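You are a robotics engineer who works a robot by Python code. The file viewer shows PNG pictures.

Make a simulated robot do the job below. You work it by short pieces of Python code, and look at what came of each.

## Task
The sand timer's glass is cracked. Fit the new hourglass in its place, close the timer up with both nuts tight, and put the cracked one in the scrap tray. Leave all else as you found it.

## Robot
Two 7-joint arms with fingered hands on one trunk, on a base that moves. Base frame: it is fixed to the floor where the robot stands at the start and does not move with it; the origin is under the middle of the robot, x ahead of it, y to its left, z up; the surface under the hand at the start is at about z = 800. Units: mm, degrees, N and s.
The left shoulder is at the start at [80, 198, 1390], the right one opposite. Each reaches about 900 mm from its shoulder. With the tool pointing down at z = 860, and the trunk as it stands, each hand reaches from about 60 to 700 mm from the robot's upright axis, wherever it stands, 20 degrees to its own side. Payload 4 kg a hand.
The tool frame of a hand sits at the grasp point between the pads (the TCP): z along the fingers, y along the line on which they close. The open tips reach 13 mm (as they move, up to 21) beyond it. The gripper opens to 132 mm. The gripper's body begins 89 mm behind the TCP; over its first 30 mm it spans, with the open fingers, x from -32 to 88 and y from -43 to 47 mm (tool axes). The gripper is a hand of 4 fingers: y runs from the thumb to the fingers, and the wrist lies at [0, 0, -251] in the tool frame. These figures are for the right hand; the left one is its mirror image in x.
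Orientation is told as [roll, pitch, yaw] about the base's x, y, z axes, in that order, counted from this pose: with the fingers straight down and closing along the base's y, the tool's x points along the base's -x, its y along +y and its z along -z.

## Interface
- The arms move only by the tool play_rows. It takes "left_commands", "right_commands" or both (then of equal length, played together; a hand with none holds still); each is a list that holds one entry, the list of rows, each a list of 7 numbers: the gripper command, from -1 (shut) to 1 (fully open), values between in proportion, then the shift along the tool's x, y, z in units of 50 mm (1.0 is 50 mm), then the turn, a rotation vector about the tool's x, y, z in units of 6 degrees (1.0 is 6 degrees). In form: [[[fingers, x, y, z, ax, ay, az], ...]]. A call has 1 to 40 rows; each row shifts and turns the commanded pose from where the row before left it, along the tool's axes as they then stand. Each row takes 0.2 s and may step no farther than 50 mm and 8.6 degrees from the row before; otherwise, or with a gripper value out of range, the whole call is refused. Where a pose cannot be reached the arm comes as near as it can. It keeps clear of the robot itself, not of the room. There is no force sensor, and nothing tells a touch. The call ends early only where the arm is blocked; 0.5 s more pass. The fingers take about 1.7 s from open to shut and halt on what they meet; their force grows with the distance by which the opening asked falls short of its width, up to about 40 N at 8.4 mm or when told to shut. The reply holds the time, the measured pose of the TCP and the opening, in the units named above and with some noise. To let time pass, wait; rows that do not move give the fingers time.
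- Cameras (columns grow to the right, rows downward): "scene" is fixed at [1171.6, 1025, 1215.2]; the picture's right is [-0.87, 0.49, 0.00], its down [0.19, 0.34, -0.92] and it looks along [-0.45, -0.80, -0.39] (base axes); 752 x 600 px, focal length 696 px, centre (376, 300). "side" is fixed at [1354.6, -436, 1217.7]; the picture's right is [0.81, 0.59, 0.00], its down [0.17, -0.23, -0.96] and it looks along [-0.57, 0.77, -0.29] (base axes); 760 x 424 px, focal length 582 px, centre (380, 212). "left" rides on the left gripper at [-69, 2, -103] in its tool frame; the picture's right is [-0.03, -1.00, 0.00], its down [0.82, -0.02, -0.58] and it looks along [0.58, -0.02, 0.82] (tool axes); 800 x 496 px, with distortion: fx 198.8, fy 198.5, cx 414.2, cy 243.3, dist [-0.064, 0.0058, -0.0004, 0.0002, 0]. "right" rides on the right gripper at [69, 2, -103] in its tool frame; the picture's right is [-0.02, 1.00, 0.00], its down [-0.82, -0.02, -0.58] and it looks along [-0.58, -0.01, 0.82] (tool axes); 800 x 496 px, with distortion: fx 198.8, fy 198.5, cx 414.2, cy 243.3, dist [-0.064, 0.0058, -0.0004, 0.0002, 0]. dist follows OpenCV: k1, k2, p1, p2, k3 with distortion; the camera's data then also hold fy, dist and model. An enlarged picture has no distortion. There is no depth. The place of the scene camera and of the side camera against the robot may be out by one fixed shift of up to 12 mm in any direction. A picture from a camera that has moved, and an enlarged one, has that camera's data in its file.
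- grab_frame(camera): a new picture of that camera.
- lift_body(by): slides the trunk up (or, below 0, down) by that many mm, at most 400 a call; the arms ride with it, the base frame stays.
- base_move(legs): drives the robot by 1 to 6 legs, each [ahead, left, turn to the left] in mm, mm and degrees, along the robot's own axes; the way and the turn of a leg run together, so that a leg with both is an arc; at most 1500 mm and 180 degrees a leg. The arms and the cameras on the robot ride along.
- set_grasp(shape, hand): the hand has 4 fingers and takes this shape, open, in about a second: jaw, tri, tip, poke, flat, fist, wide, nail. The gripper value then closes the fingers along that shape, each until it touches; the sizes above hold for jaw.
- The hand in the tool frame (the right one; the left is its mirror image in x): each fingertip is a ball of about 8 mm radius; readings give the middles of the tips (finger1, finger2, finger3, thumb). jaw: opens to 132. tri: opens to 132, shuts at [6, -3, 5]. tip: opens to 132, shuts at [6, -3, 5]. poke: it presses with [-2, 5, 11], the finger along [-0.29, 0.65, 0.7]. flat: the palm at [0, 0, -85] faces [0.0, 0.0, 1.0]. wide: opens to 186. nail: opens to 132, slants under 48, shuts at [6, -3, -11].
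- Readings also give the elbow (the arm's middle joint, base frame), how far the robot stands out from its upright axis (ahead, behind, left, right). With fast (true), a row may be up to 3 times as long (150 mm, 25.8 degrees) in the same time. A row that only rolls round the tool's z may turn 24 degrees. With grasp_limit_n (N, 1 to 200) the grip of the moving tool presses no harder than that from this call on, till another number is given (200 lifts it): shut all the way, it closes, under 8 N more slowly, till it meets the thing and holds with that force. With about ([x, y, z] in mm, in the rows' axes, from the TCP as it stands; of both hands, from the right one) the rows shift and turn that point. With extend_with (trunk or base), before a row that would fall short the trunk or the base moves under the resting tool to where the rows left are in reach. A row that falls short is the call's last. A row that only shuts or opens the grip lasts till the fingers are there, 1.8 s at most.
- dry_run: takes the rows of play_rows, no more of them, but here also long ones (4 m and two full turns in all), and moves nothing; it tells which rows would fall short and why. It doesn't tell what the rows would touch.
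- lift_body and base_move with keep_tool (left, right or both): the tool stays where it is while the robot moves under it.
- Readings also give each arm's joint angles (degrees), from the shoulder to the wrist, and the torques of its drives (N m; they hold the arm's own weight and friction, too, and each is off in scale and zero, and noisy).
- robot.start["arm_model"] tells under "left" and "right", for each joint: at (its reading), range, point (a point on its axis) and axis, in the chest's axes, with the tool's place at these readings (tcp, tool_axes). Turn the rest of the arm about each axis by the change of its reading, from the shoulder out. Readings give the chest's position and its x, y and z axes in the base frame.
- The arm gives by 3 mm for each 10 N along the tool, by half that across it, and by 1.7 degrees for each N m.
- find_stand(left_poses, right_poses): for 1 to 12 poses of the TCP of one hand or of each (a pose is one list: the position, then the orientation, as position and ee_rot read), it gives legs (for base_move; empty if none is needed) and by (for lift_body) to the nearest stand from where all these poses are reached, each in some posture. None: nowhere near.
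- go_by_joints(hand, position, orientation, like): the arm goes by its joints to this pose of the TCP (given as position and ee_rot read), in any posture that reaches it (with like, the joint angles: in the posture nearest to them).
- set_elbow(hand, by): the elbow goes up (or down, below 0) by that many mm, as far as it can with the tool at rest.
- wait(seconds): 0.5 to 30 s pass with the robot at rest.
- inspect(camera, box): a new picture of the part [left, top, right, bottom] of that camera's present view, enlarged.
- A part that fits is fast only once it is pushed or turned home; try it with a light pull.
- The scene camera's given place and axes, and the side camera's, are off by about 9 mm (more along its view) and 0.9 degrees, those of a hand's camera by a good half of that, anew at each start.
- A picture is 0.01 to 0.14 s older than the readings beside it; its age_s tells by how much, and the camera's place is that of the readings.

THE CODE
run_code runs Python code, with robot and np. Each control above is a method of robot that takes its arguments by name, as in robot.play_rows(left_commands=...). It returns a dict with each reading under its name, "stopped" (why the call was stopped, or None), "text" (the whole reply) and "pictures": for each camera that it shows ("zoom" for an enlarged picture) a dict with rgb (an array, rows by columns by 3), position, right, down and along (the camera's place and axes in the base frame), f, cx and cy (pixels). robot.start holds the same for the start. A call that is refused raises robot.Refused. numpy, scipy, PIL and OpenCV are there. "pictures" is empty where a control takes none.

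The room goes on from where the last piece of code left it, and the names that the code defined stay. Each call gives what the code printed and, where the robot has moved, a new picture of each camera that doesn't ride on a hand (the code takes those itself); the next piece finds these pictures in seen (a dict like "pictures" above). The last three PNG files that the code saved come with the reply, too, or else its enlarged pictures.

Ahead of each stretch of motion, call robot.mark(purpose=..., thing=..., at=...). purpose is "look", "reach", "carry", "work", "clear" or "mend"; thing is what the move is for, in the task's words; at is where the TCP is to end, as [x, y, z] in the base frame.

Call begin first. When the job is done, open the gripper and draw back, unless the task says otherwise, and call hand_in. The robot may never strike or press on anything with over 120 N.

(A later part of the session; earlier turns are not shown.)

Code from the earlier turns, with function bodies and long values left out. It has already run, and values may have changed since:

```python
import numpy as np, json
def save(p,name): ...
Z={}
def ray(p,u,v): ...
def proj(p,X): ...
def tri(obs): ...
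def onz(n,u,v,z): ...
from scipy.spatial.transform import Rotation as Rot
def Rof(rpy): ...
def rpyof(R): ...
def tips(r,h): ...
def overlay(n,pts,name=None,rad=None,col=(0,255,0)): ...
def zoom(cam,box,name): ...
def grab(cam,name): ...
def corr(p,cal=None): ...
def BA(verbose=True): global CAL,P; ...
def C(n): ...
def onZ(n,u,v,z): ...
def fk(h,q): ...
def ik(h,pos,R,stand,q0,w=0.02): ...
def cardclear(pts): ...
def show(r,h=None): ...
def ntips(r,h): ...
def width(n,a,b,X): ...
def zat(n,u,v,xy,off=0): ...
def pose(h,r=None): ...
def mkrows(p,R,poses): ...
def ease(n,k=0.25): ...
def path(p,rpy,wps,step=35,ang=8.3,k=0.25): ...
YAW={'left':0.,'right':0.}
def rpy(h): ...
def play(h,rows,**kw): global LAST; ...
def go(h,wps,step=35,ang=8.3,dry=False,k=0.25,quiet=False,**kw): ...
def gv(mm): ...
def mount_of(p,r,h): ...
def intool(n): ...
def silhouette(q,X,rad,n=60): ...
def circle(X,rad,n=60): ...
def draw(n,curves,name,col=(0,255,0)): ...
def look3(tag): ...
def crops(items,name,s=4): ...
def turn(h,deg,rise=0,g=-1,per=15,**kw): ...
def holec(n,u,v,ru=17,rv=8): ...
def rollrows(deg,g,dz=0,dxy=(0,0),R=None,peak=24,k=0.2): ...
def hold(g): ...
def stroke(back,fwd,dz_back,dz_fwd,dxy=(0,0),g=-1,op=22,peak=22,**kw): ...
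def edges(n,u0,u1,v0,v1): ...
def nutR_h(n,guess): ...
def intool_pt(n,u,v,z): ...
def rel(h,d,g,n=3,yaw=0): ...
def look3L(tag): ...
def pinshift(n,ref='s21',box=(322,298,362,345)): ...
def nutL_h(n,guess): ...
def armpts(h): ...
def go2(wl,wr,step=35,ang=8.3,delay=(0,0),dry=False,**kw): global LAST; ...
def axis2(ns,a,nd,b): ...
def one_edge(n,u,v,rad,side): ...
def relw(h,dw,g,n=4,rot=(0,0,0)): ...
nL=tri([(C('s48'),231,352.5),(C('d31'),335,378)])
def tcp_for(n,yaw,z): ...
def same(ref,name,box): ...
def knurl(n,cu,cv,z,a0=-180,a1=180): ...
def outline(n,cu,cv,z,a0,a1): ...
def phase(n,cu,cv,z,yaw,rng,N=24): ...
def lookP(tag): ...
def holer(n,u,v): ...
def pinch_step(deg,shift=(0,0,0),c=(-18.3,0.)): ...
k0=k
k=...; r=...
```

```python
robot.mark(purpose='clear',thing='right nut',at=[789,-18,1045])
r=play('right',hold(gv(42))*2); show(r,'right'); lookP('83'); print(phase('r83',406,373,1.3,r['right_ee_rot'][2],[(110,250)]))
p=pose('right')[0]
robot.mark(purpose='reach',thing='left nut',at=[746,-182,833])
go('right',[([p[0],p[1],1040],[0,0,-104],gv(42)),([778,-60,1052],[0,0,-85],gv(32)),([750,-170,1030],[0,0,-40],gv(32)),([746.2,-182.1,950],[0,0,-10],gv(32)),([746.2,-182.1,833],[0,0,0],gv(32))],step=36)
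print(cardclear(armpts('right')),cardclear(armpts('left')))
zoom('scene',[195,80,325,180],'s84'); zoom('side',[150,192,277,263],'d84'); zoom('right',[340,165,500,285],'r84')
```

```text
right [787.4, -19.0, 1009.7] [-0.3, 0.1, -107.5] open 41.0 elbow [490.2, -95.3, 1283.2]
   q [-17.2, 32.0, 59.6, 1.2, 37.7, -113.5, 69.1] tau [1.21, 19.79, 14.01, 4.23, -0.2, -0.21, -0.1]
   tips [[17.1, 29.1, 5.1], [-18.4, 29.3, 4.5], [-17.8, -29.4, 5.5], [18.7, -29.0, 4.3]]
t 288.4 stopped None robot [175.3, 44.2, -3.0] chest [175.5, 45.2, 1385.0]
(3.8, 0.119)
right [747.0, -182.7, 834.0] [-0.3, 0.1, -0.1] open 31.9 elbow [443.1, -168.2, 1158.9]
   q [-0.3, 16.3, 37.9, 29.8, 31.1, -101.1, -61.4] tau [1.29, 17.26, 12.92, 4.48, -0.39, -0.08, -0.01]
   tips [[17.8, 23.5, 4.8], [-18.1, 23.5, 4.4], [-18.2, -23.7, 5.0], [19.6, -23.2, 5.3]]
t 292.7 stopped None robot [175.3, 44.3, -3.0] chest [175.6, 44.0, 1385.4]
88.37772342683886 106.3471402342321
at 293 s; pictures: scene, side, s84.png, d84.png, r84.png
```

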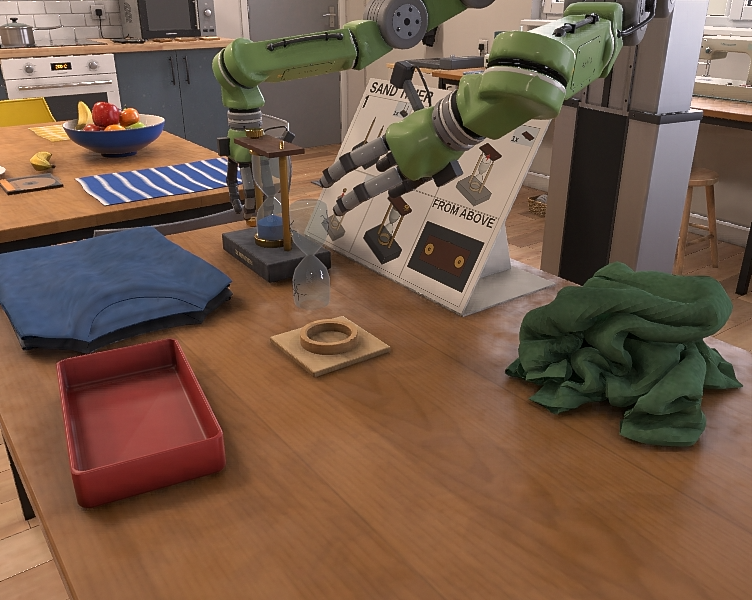

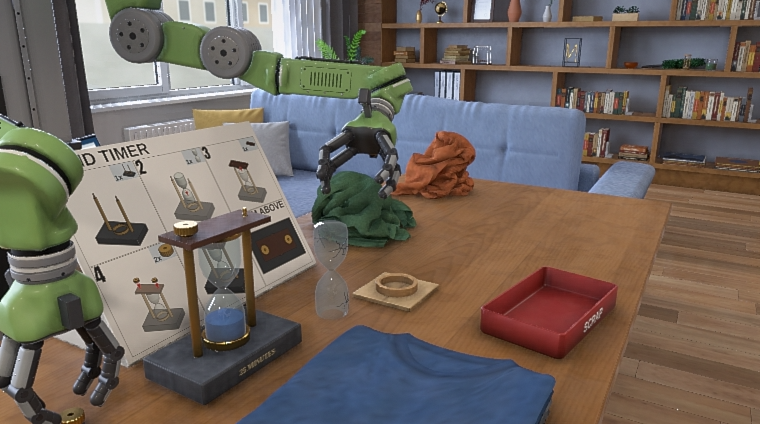

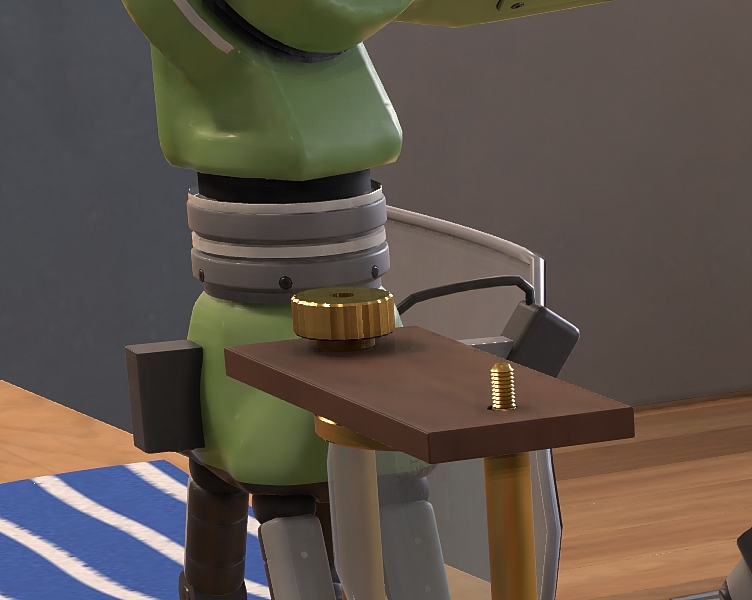

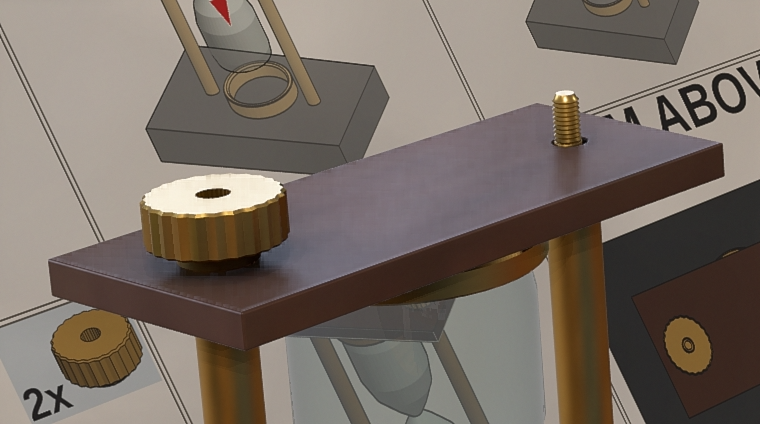

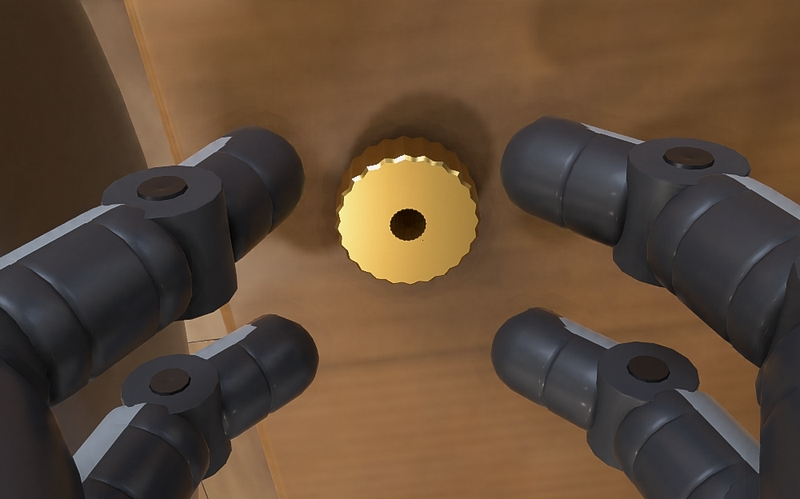

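```python
print(holec('d84',211,193,22,9),holec('s84',343,295),holec('s5',338,295),holec('d_top',217,193,22,9))
print(tri([(C('d84'),*holec('d84',211,193,22,9)),(C('s84'),343.5,295)]),tri([(C('d_top'),*holec('d_top',217,193,22,9)),(C('s5'),*holec('s5',338,295))]))
p,R=pose('right'); zt=p[2]-814.6; X=intool_pt('r84',407.5,225,zt); print(zt,X,R.T@(nL[0]-p))
robot.mark(purpose='reach',thing='left nut',at=[746,-182,816])
r=play('right',rel('right',[X[0],X[1],zt-1.5],gv(24),5)); show(r,'right')
zoom('right',[340,165,500,285],'r85')
crops([(n,(135,160,305,290)) for n in ('d82','d84')],'b.png',4)
crops([(n,(320,290,480,440)) for n in ('r82','r83')],'a.png',4)
```

```text
(np.float64(212.44), np.float64(193.03)) (np.float64(342.46), np.float64(294.64)) (np.float64(338.23), np.float64(294.77)) (np.float64(217.16), np.float64(193.19))
(array([ 782.8,  -37. , 1007.4]), [0.0, 0.0]) (array([ 784.3,  -37. , 1007.7]), [0.0, 0.0])
19.399999999999977 [ 1.6  1.6 19.4] [ 0.76718539  0.70017948 19.39796833]
right [744.7, -181.8, 816.5] [-0.3, 0.1, -0.2] open 24.3 elbow [446.3, -168.3, 1151.3]
   q [-0.5, 18.1, 34.2, 28.7, 29.3, -97.1, -63.0] tau [1.3, 17.6, 13.11, 4.56, -0.2, -0.26, -0.12]
   tips [[18.0, 19.9, 5.0], [-18.4, 19.8, 4.5], [-18.1, -19.9, 4.5], [18.5, -20.0, 5.1]]
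t 294.1 stopped None robot [175.3, 44.3, -3.0] chest [175.4, 44.0, 1385.4]
at 294 s; pictures: scene, side, r85.png, b.png, a.png
```

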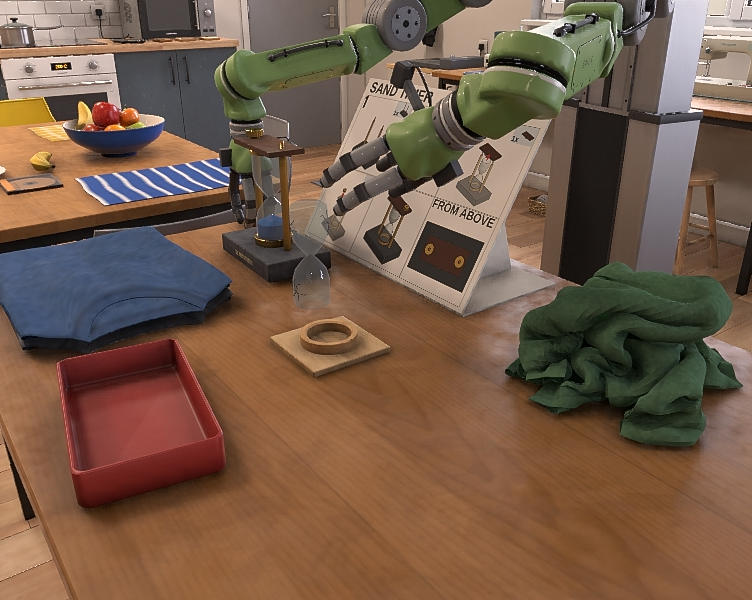

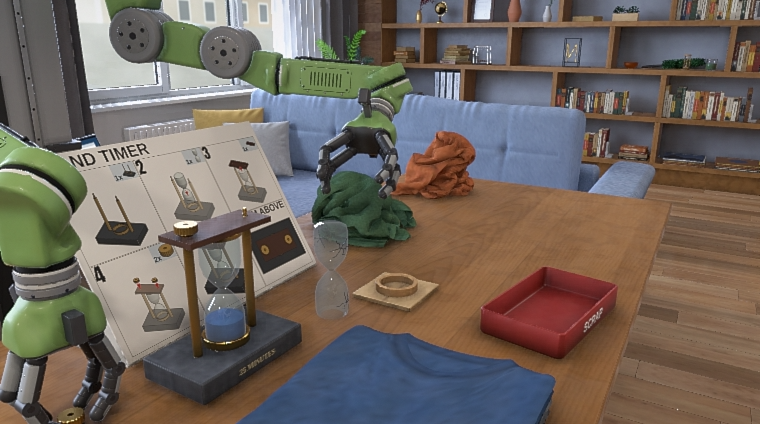

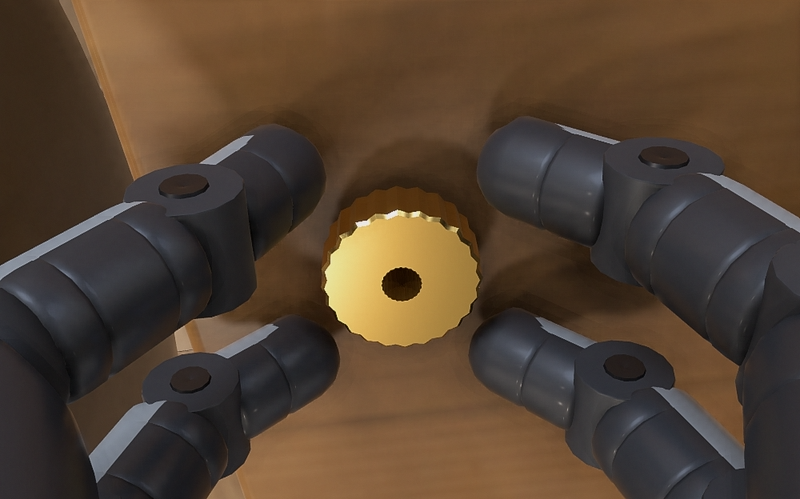

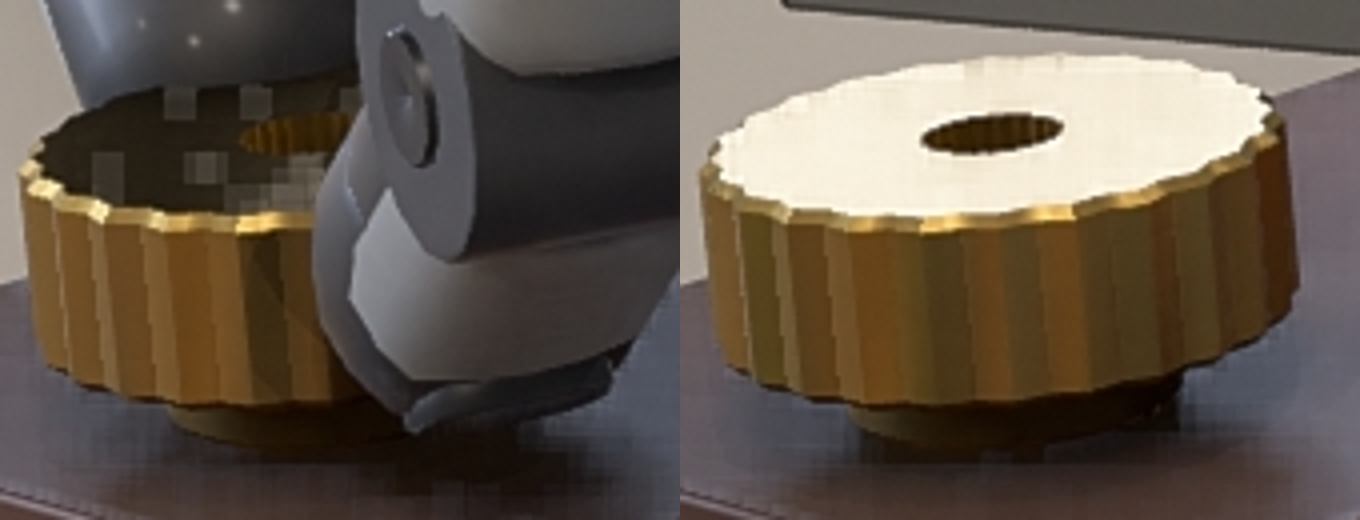

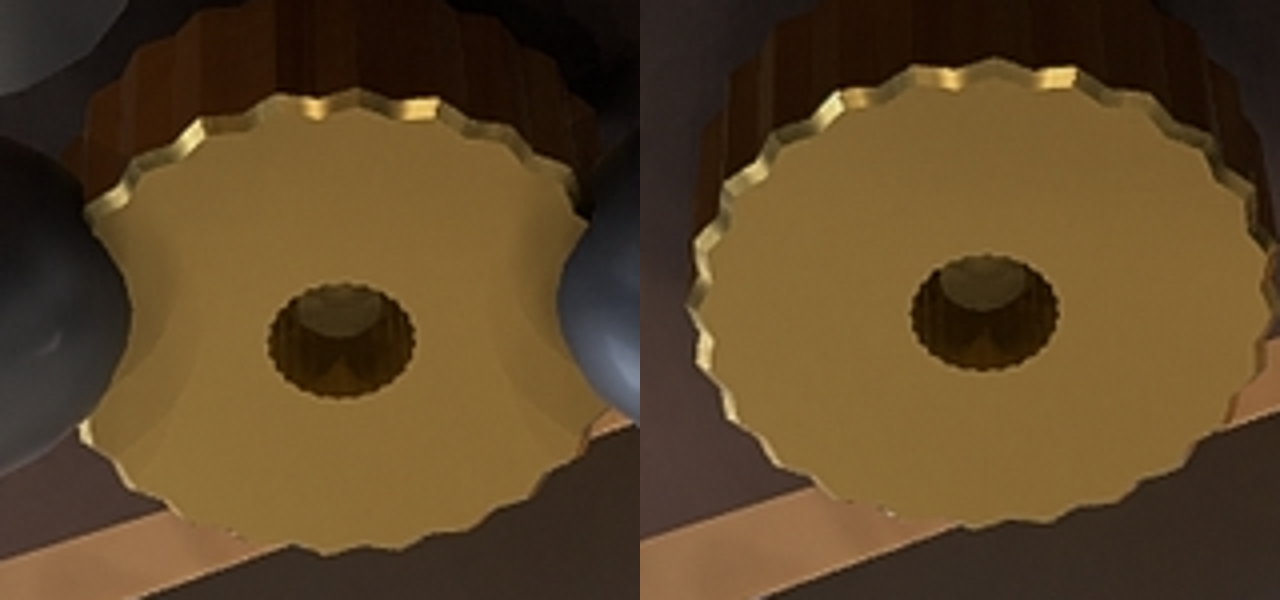

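```python
r=play('right',hold(-1)*2,grasp_limit_n=10); show(r,'right')
robot.mark(purpose='carry',thing='left nut',at=[776,59,1026])
r=play('right',[[-1,0,0,-d/50,0,0,0] for d in (4,8,12)]); zoom('right',[340,165,500,285],'r86')
g=np.asarray(Z['r86']['rgb']).astype(float); print(g[284,402],g[284,440],g[300,370])
go('right',[([748,-178,990],[0,0,45],-1),([756,-140,1042],[0,0,70],-1),([774,40,1045],[0,0,130],-1),([776.1,59,1026],[0,0,140],-1)],step=30)
zoom('right',[340,165,500,285],'r87'); zoom('scene',[195,80,325,180],'s87'); zoom('side',[185,160,312,231],'d87')
```

```text
right [744.5, -181.7, 816.3] [-0.2, 0.1, -0.2] open 0.2 elbow [446.3, -168.3, 1151.3]
   q [-0.5, 18.0, 34.3, 28.8, 29.3, -97.2, -62.9] tau [1.15, 17.75, 13.12, 3.94, -0.18, -0.21, -0.14]
   tips [[17.4, 5.6, 4.5], [-18.2, 5.0, 5.1], [-18.5, -7.0, 4.4], [18.3, -5.7, 4.8]]
t 295.8 stopped None robot [175.3, 44.3, -3.0] chest [175.6, 44.0, 1385.4]
[44. 22.  1.] [160. 125.  59.] [210. 169.  84.]
right [776.1, 61.6, 1026.0] [0.1, 0.2, 140.0] open 0.2 elbow [488.2, -56.9, 1235.0]
   q [-25.3, 36.5, 34.1, 34.6, 48.6, -132.7, -158.8] tau [2.21, 20.57, 14.07, 4.03, -0.19, -0.11, -0.11]
   tips [[17.4, 5.6, 4.5], [-18.2, 5.0, 5.1], [-18.5, -7.0, 4.4], [18.3, -5.7, 4.8]]
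t 301.6 stopped None robot [175.3, 44.3, -3.0] chest [176.3, 46.6, 1392.0]
at 302 s; pictures: scene, side, r87.png, s87.png, d87.png
```

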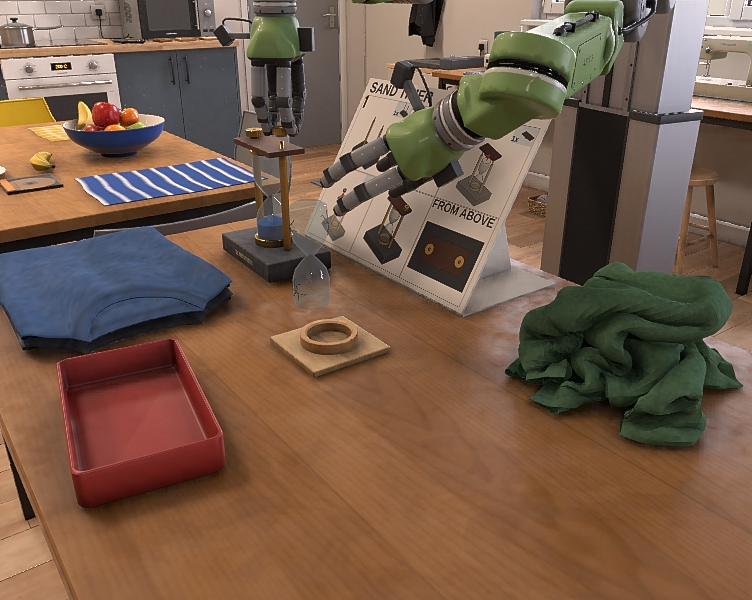

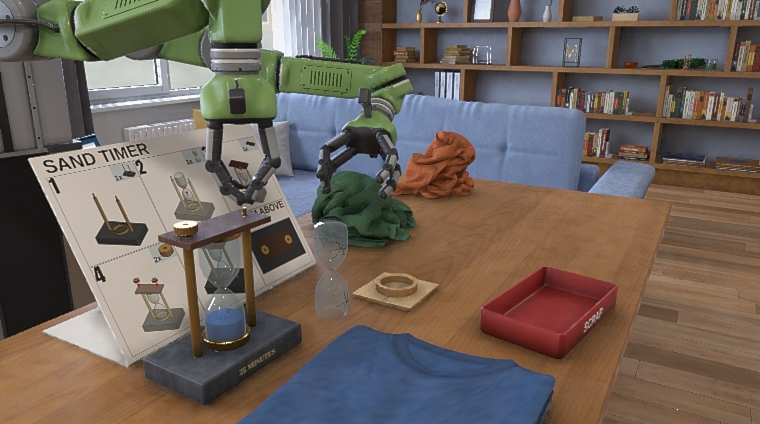

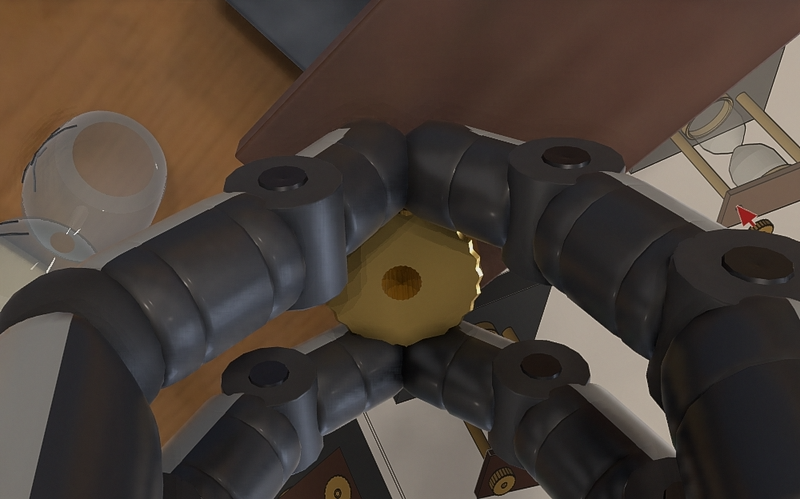

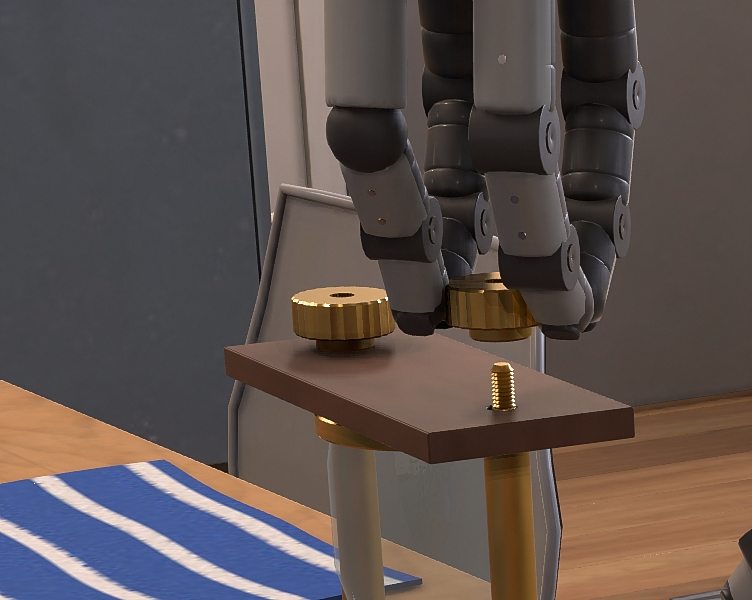

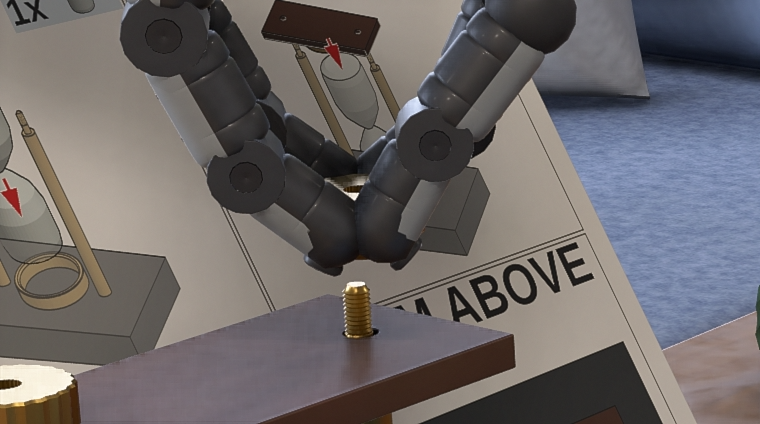

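```python
crops([('s87',(440,265,560,415)),('d87',(310,165,410,345))],'b.png',4)
pinL=tri([(C('s87'),501.5,364.5),(C('d87'),355.5,284)]); cor=tri([(C('s87'),428,433.5),(C('d87'),514,336)]); print(pinL,cor)
n1,c1=one_edge('s87',468,333,8.2,1); n1b,c1b=one_edge('s87',531.5,332,8.2,-1); n2,c2=one_edge('d87',342,189,3.45,1)
print(np.linalg.solve([(n1+n1b)/2,n2],[(c1+c1b)/2,c2]), zat('s87',499,341.5,[776,60],8.2))
p,R=pose('right'); X=intool_pt('r87',234,157,p[2]-993.2); print('tcp by corner',cor[0]-R@X)
p2,R2=np.array([783.3,-37.4,1026.5]),Rof([0.2,0.1,137.9]); X=intool_pt('r62',343,19,1026.5-993.2); print('check on first nut',tri([(C('s62'),219.5,348),(C('d62'),375,384)])[0]-R2@X)
```

```text
(array([ 775.9,   58.5, 1004.4]), [0.1, 0.1]) (array([804.4,  77.9, 993.3]), [0.2, 0.2])
[776.64103961  60.40314492] 1012.1
tcp by corner [ 776.35183818   60.52020614 1026.11894855]
check on first nut [ 782.25765071  -34.72055576 1026.8699012 ]
at 302 s; pictures: b.png
```

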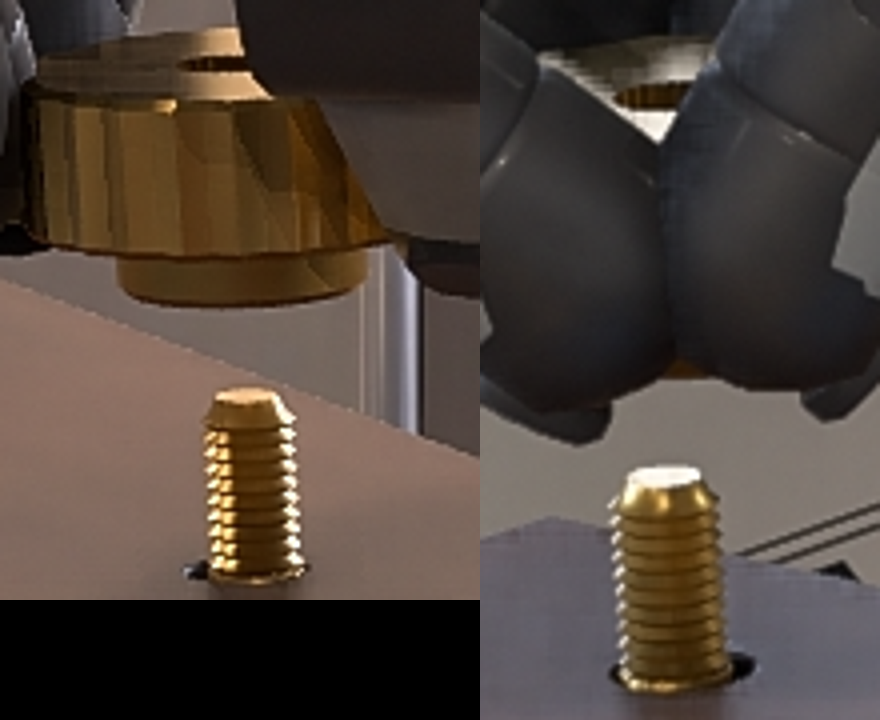

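```python
r=play('right',relw('right',[-0.5,-1.9,-4.8],-1,3)); show(r,'right')
zoom('right',[340,165,500,285],'r88'); zoom('scene',[195,80,325,180],'s88'); zoom('side',[185,160,312,231],'d88')
crops([('s88',(440,275,560,415)),('d88',(310,175,410,345))],'b.png',4)
```

```text
right [776.6, 58.6, 1021.6] [-0.2, 0.2, 139.8] open 0.2 elbow [488.8, -54.5, 1230.4]
   q [-25.1, 35.9, 33.9, 35.2, 48.4, -132.1, -159.5] tau [1.2, 20.37, 14.18, 4.98, -0.21, -0.15, -0.02]
   tips [[17.4, 5.6, 4.5], [-18.2, 5.0, 5.1], [-18.5, -7.0, 4.4], [18.3, -5.7, 4.8]]
t 302.7 stopped None robot [175.3, 44.3, -3.0] chest [176.3, 46.4, 1392.0]
at 303 s; pictures: scene, side, s88.png, d88.png, b.png
```

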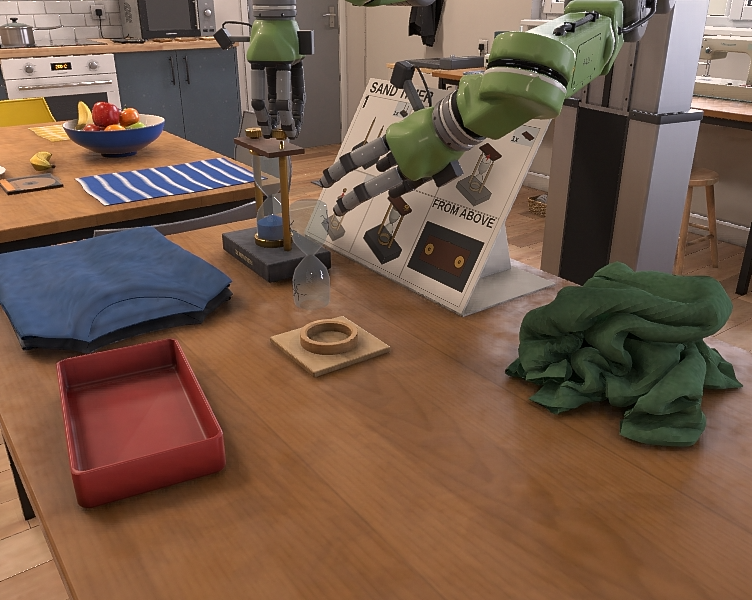

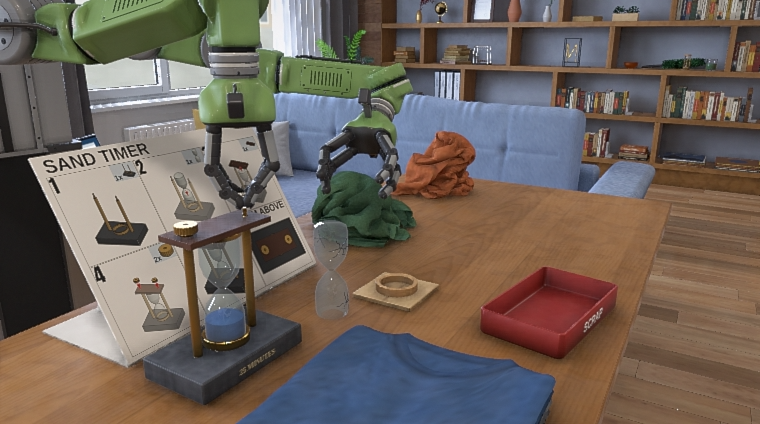

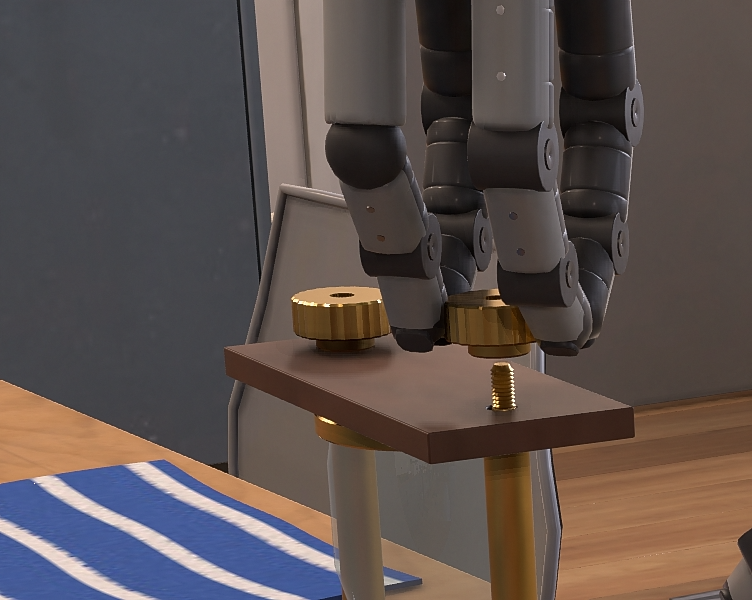

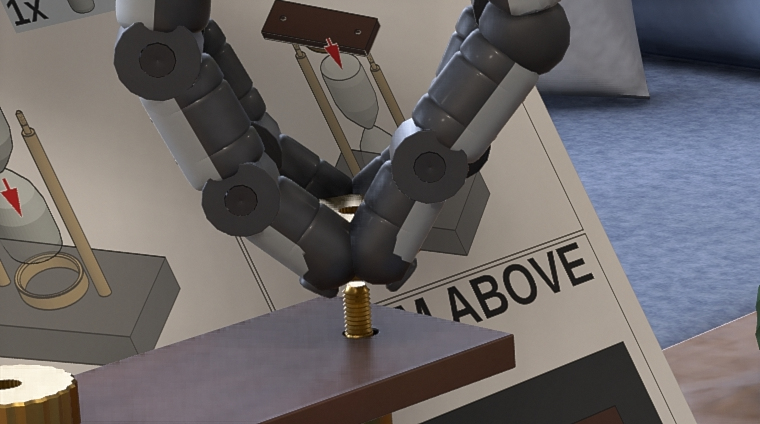

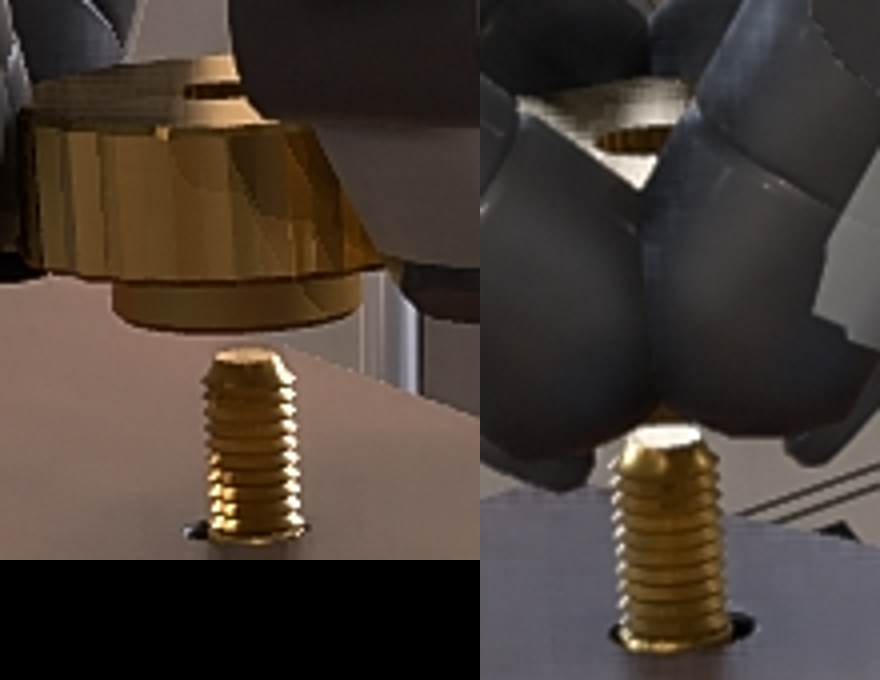

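```python
h0=zat('s88',499,358,[776.5,58.7],8.2)-993.7; print(h0)
r=play('right',[relw('right',[-0.55,0.2,-1.5],-1,1)[0]]+rel('right',[0,0,h0-6.5-1.5],-1,4)); show(r,'right')
look3L('89'); h=nutL_h('s89',6.5); print(h,pinshift('s89','s88',(300,285,385,335)))
if abs(h-6.5)<1.2:
    r=play('right',rel('right',[0,0,h-3.3],-1,3)); show(r,'right'); look3L('90'); h=nutL_h('s90',4); print(h)
    if abs(h-4.05)<0.35:
        robot.mark(purpose='work',thing='left nut',at=[776,59,1009.5])
        rows,_=rollrows(-336,-1,-0.9,(0,0),pose('right')[1],peak=20); r=play('right',rows,fast=True); YAW['right']-=336; show(r,'right')
        look3L('91'); print(nutL_h('s91',3.2),pinshift('s91','s88',(300,285,385,335)))
```

```text
14.0
right [775.0, 57.6, 1015.5] [-0.2, 0.2, 139.8] open 0.2 elbow [487.9, -55.9, 1228.8]
   q [-25.1, 35.6, 33.0, 35.6, 47.5, -130.8, -160.3] tau [1.08, 20.9, 14.24, 4.7, 0.04, -0.02, -0.11]
   tips [[17.4, 5.6, 4.5], [-18.2, 5.0, 5.1], [-18.5, -7.0, 4.4], [18.3, -5.7, 4.8]]
t 304.1 stopped None robot [175.3, 44.2, -3.0] chest [176.3, 46.3, 1392.0]
5.49 (0, 0, 0.8)
right [775.5, 58.7, 1013.8] [-0.2, 0.2, 139.8] open 0.2 elbow [489.0, -59.2, 1226.1]
   q [-25.1, 35.6, 32.8, 35.7, 47.3, -130.5, -160.5] tau [0.57, 21.37, 14.36, 5.0, -0.21, 0.19, -0.01]
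   tips [[17.4, 5.6, 4.5], [-18.2, 5.0, 5.1], [-18.5, -7.0, 4.4], [18.3, -5.7, 4.8]]
t 305.0 stopped None robot [175.3, 44.2, -3.0] chest [176.3, 46.2, 1392.0]
4.08
right [775.3, 59.0, 1010.3] [0.1, -0.2, 163.8] open 0.2 elbow [488.4, -59.6, 1293.4]
   q [-25.0, 36.8, 53.9, 1.0, 36.6, -112.0, 164.8] tau [-0.46, 20.63, 12.32, 4.28, 0.24, 0.24, -0.13]
   tips [[18.6, 3.7, 5.1], [-17.0, 6.6, 4.2], [-17.8, -4.5, 5.0], [18.7, -3.3, 4.1]]
t 309.4 stopped None robot [175.3, 44.2, -3.0] chest [175.5, 43.9, 1387.1]
3.16 (0, 0, 0.98)
at 309 s; pictures: scene, side, r91.png, s91.png, d91.png
```

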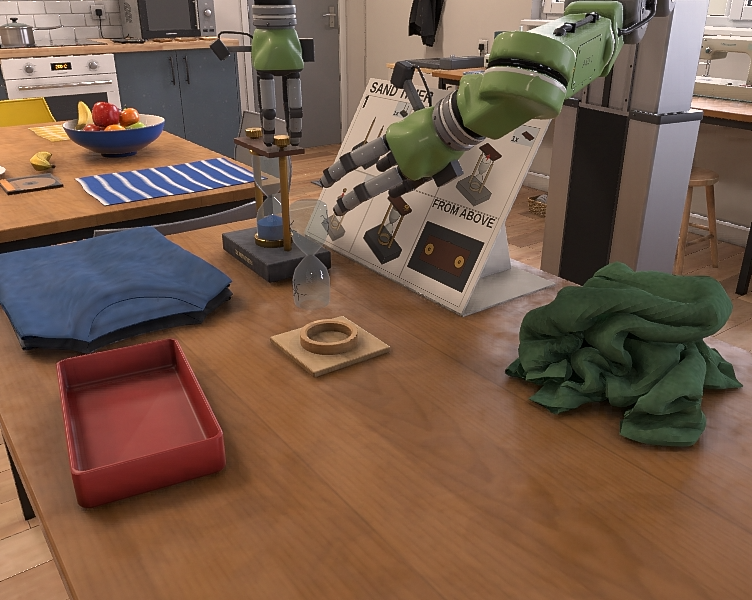

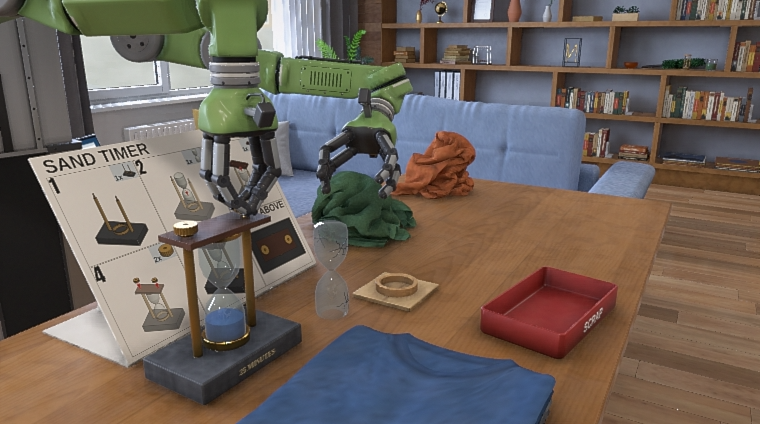

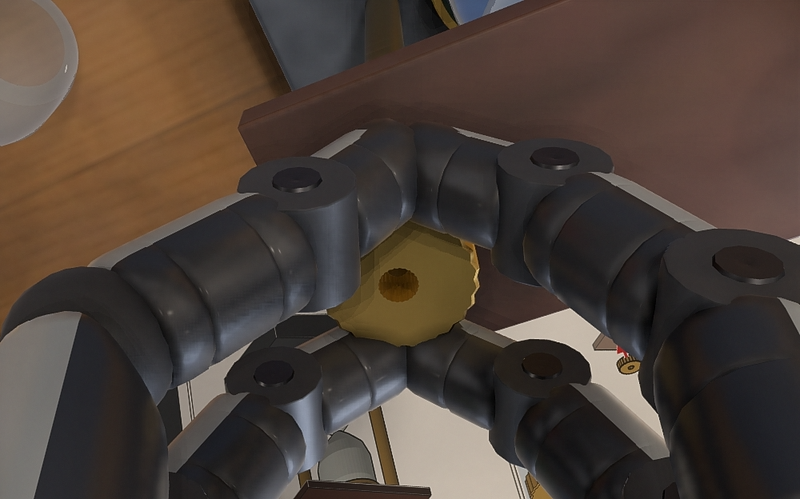

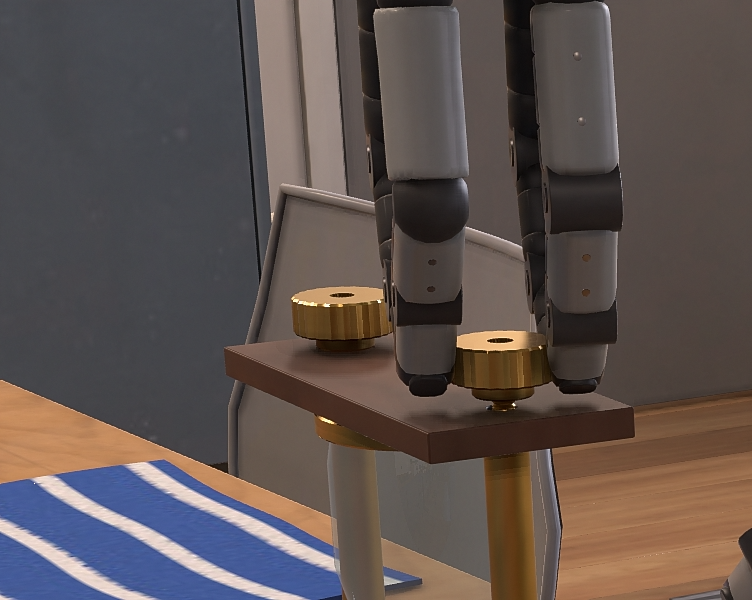

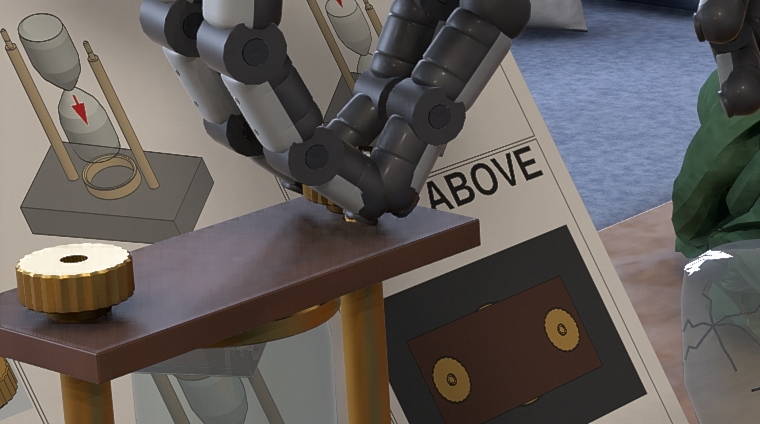

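```python
h=3.16; k=92
for i in range(3):
    r=stroke(340,-340,1.4 if i==0 else 0.6,-0.94,(0.5,0.1) if i==0 else (0,0),g=-1,op=28,grasp_limit_n=12)
    look3L(str(k)); h2=nutL_h('s%d'%k,h-0.94); ps=pinshift('s%d'%k,'s88',(300,285,375,335)); print(k,h2,ps); show(r,'right'); k+=1
    bad=abs(h2-(h-0.94))>0.25 or abs(ps[0])>3 or r['stopped']; h=h2
    if bad: break
print(cardclear(armpts('left')))
```

```text
92 2.22 (0, 0, 1.0)
right [775.3, 59.4, 1010.2] [0.0, 0.1, 163.8] open 0.2 elbow [492.1, -56.0, 1294.3]
   q [-25.2, 36.5, 54.1, 1.1, 36.3, -111.8, 164.8] tau [-0.04, 21.35, 13.61, 4.87, 0.03, 0.25, 0.02]
   tips [[17.8, 4.7, 4.9], [-17.7, 3.9, 4.7], [-18.4, -6.4, 3.7], [18.7, -4.2, 5.5]]
t 319.2 stopped None robot [175.2, 44.2, -3.0] chest [175.5, 43.5, 1387.1]
93 1.28 (0, 0, 1.0)
right [775.9, 58.8, 1007.7] [-0.1, 0.0, 163.8] open 0.2 elbow [489.5, -57.5, 1288.5]
   q [-25.1, 36.2, 54.4, 1.1, 36.4, -111.5, 164.5] tau [1.21, 21.56, 12.72, 4.96, -0.38, -0.34, -0.11]
   tips [[17.7, 5.5, 4.0], [-17.5, 6.1, 4.3], [-17.7, -5.4, 3.4], [19.7, -6.0, 4.1]]
t 328.8 stopped None robot [175.3, 44.3, -3.0] chest [176.4, 45.5, 1387.1]
94 0.35 (0, 0, 1.0)
right [775.8, 58.0, 1008.6] [0.3, 0.2, 164.2] open 0.2 elbow [487.8, -53.7, 1287.5]
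   q [-25.2, 36.3, 54.1, 1.1, 35.9, -111.4, 164.2] tau [1.06, 21.17, 13.35, 4.7, -0.22, -0.32, -0.07]
   tips [[17.8, 5.6, 5.0], [-18.0, 5.3, 5.3], [-18.3, -6.6, 5.4], [19.4, -6.2, 4.6]]
t 338.9 stopped None robot [175.3, 44.3, -3.0] chest [176.1, 45.5, 1387.1]
107.77152022520035
at 339 s; pictures: scene, side, r94.png, s94.png, d94.png
```

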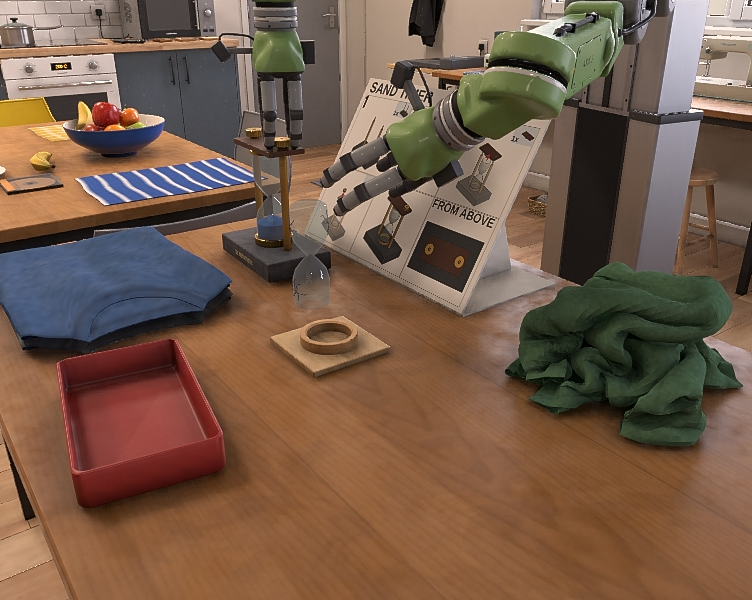

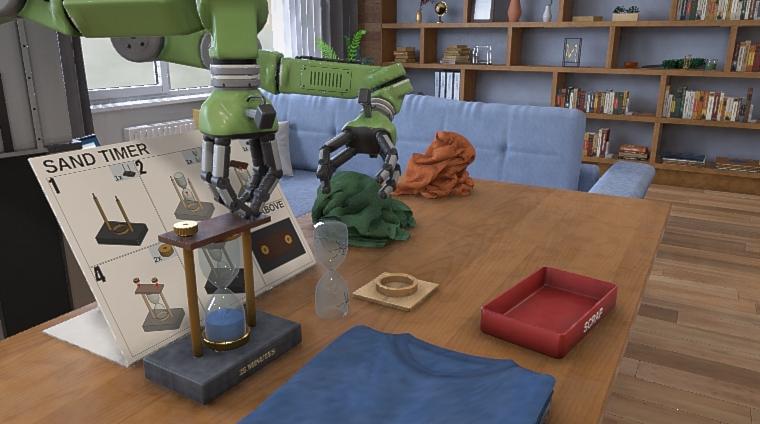

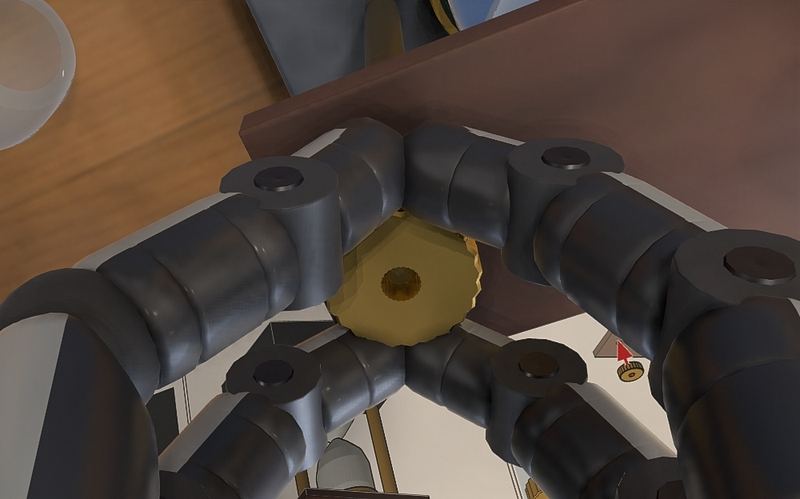

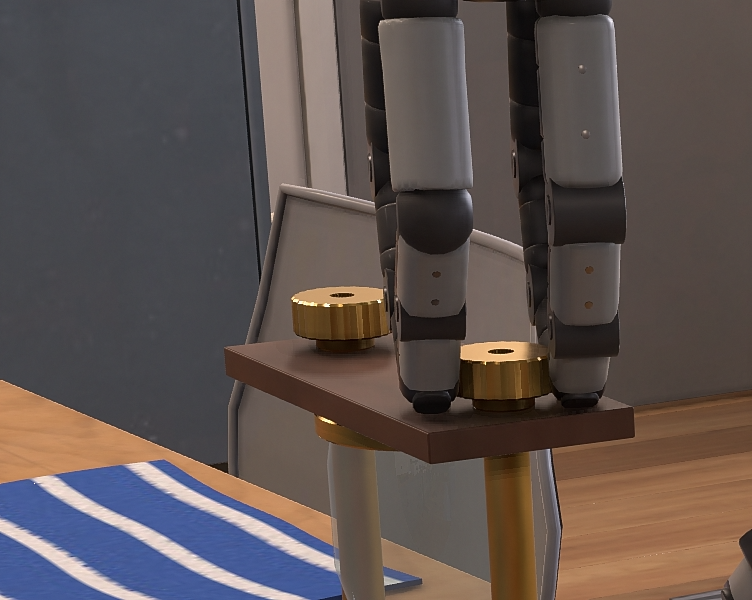

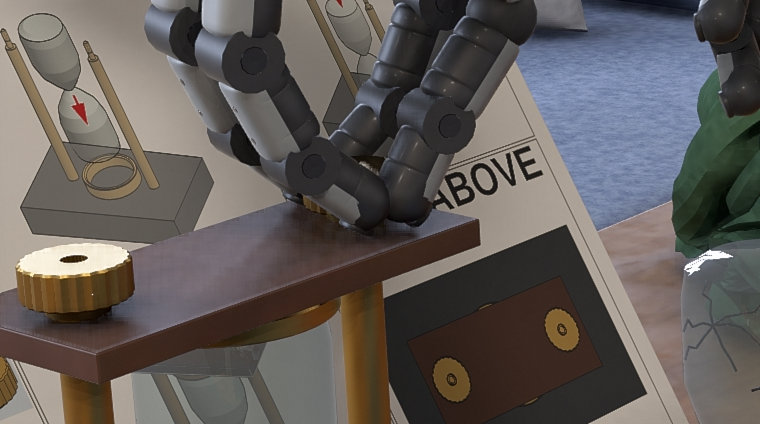

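```python
print(phase('r21',405.5,279,1.8,165.2,[(95,265)]),phase('r94',401.5,284,0.8,164.2,[(75,135)]))
p,R=pose('right'); poses=[]
for f in ease(14,0.2):
    Q=Rot.from_euler('z',216*f,degrees=True).as_matrix()@R; poses.append((p+[0,0,1.3*min(1,4*f)]+Q@[18*f,0,0],Q,gv(42)))
r=play('right',hold(gv(42))+mkrows(p,R,poses),fast=True); YAW['right']+=216; show(r,'right')
look3L('95')
```

```text
(9.8, 0.113) (8.1, 0.125)
right [759.5, 52.0, 1010.7] [0.5, 0.2, 20.4] open 43.3 elbow [473.7, -63.0, 1220.2]
   q [-24.9, 28.9, 42.5, 33.2, 48.8, -132.0, -40.0] tau [0.77, 20.19, 13.15, 4.42, -0.39, -0.2, -0.07]
   tips [[17.5, 28.6, 4.4], [-17.7, 29.1, 4.9], [-18.0, -29.0, 6.1], [17.0, -28.5, 5.3]]
t 342.9 stopped None robot [175.3, 44.3, -3.0] chest [176.0, 45.3, 1387.1]
at 343 s; pictures: scene, side, r95.png, s95.png, d95.png
```

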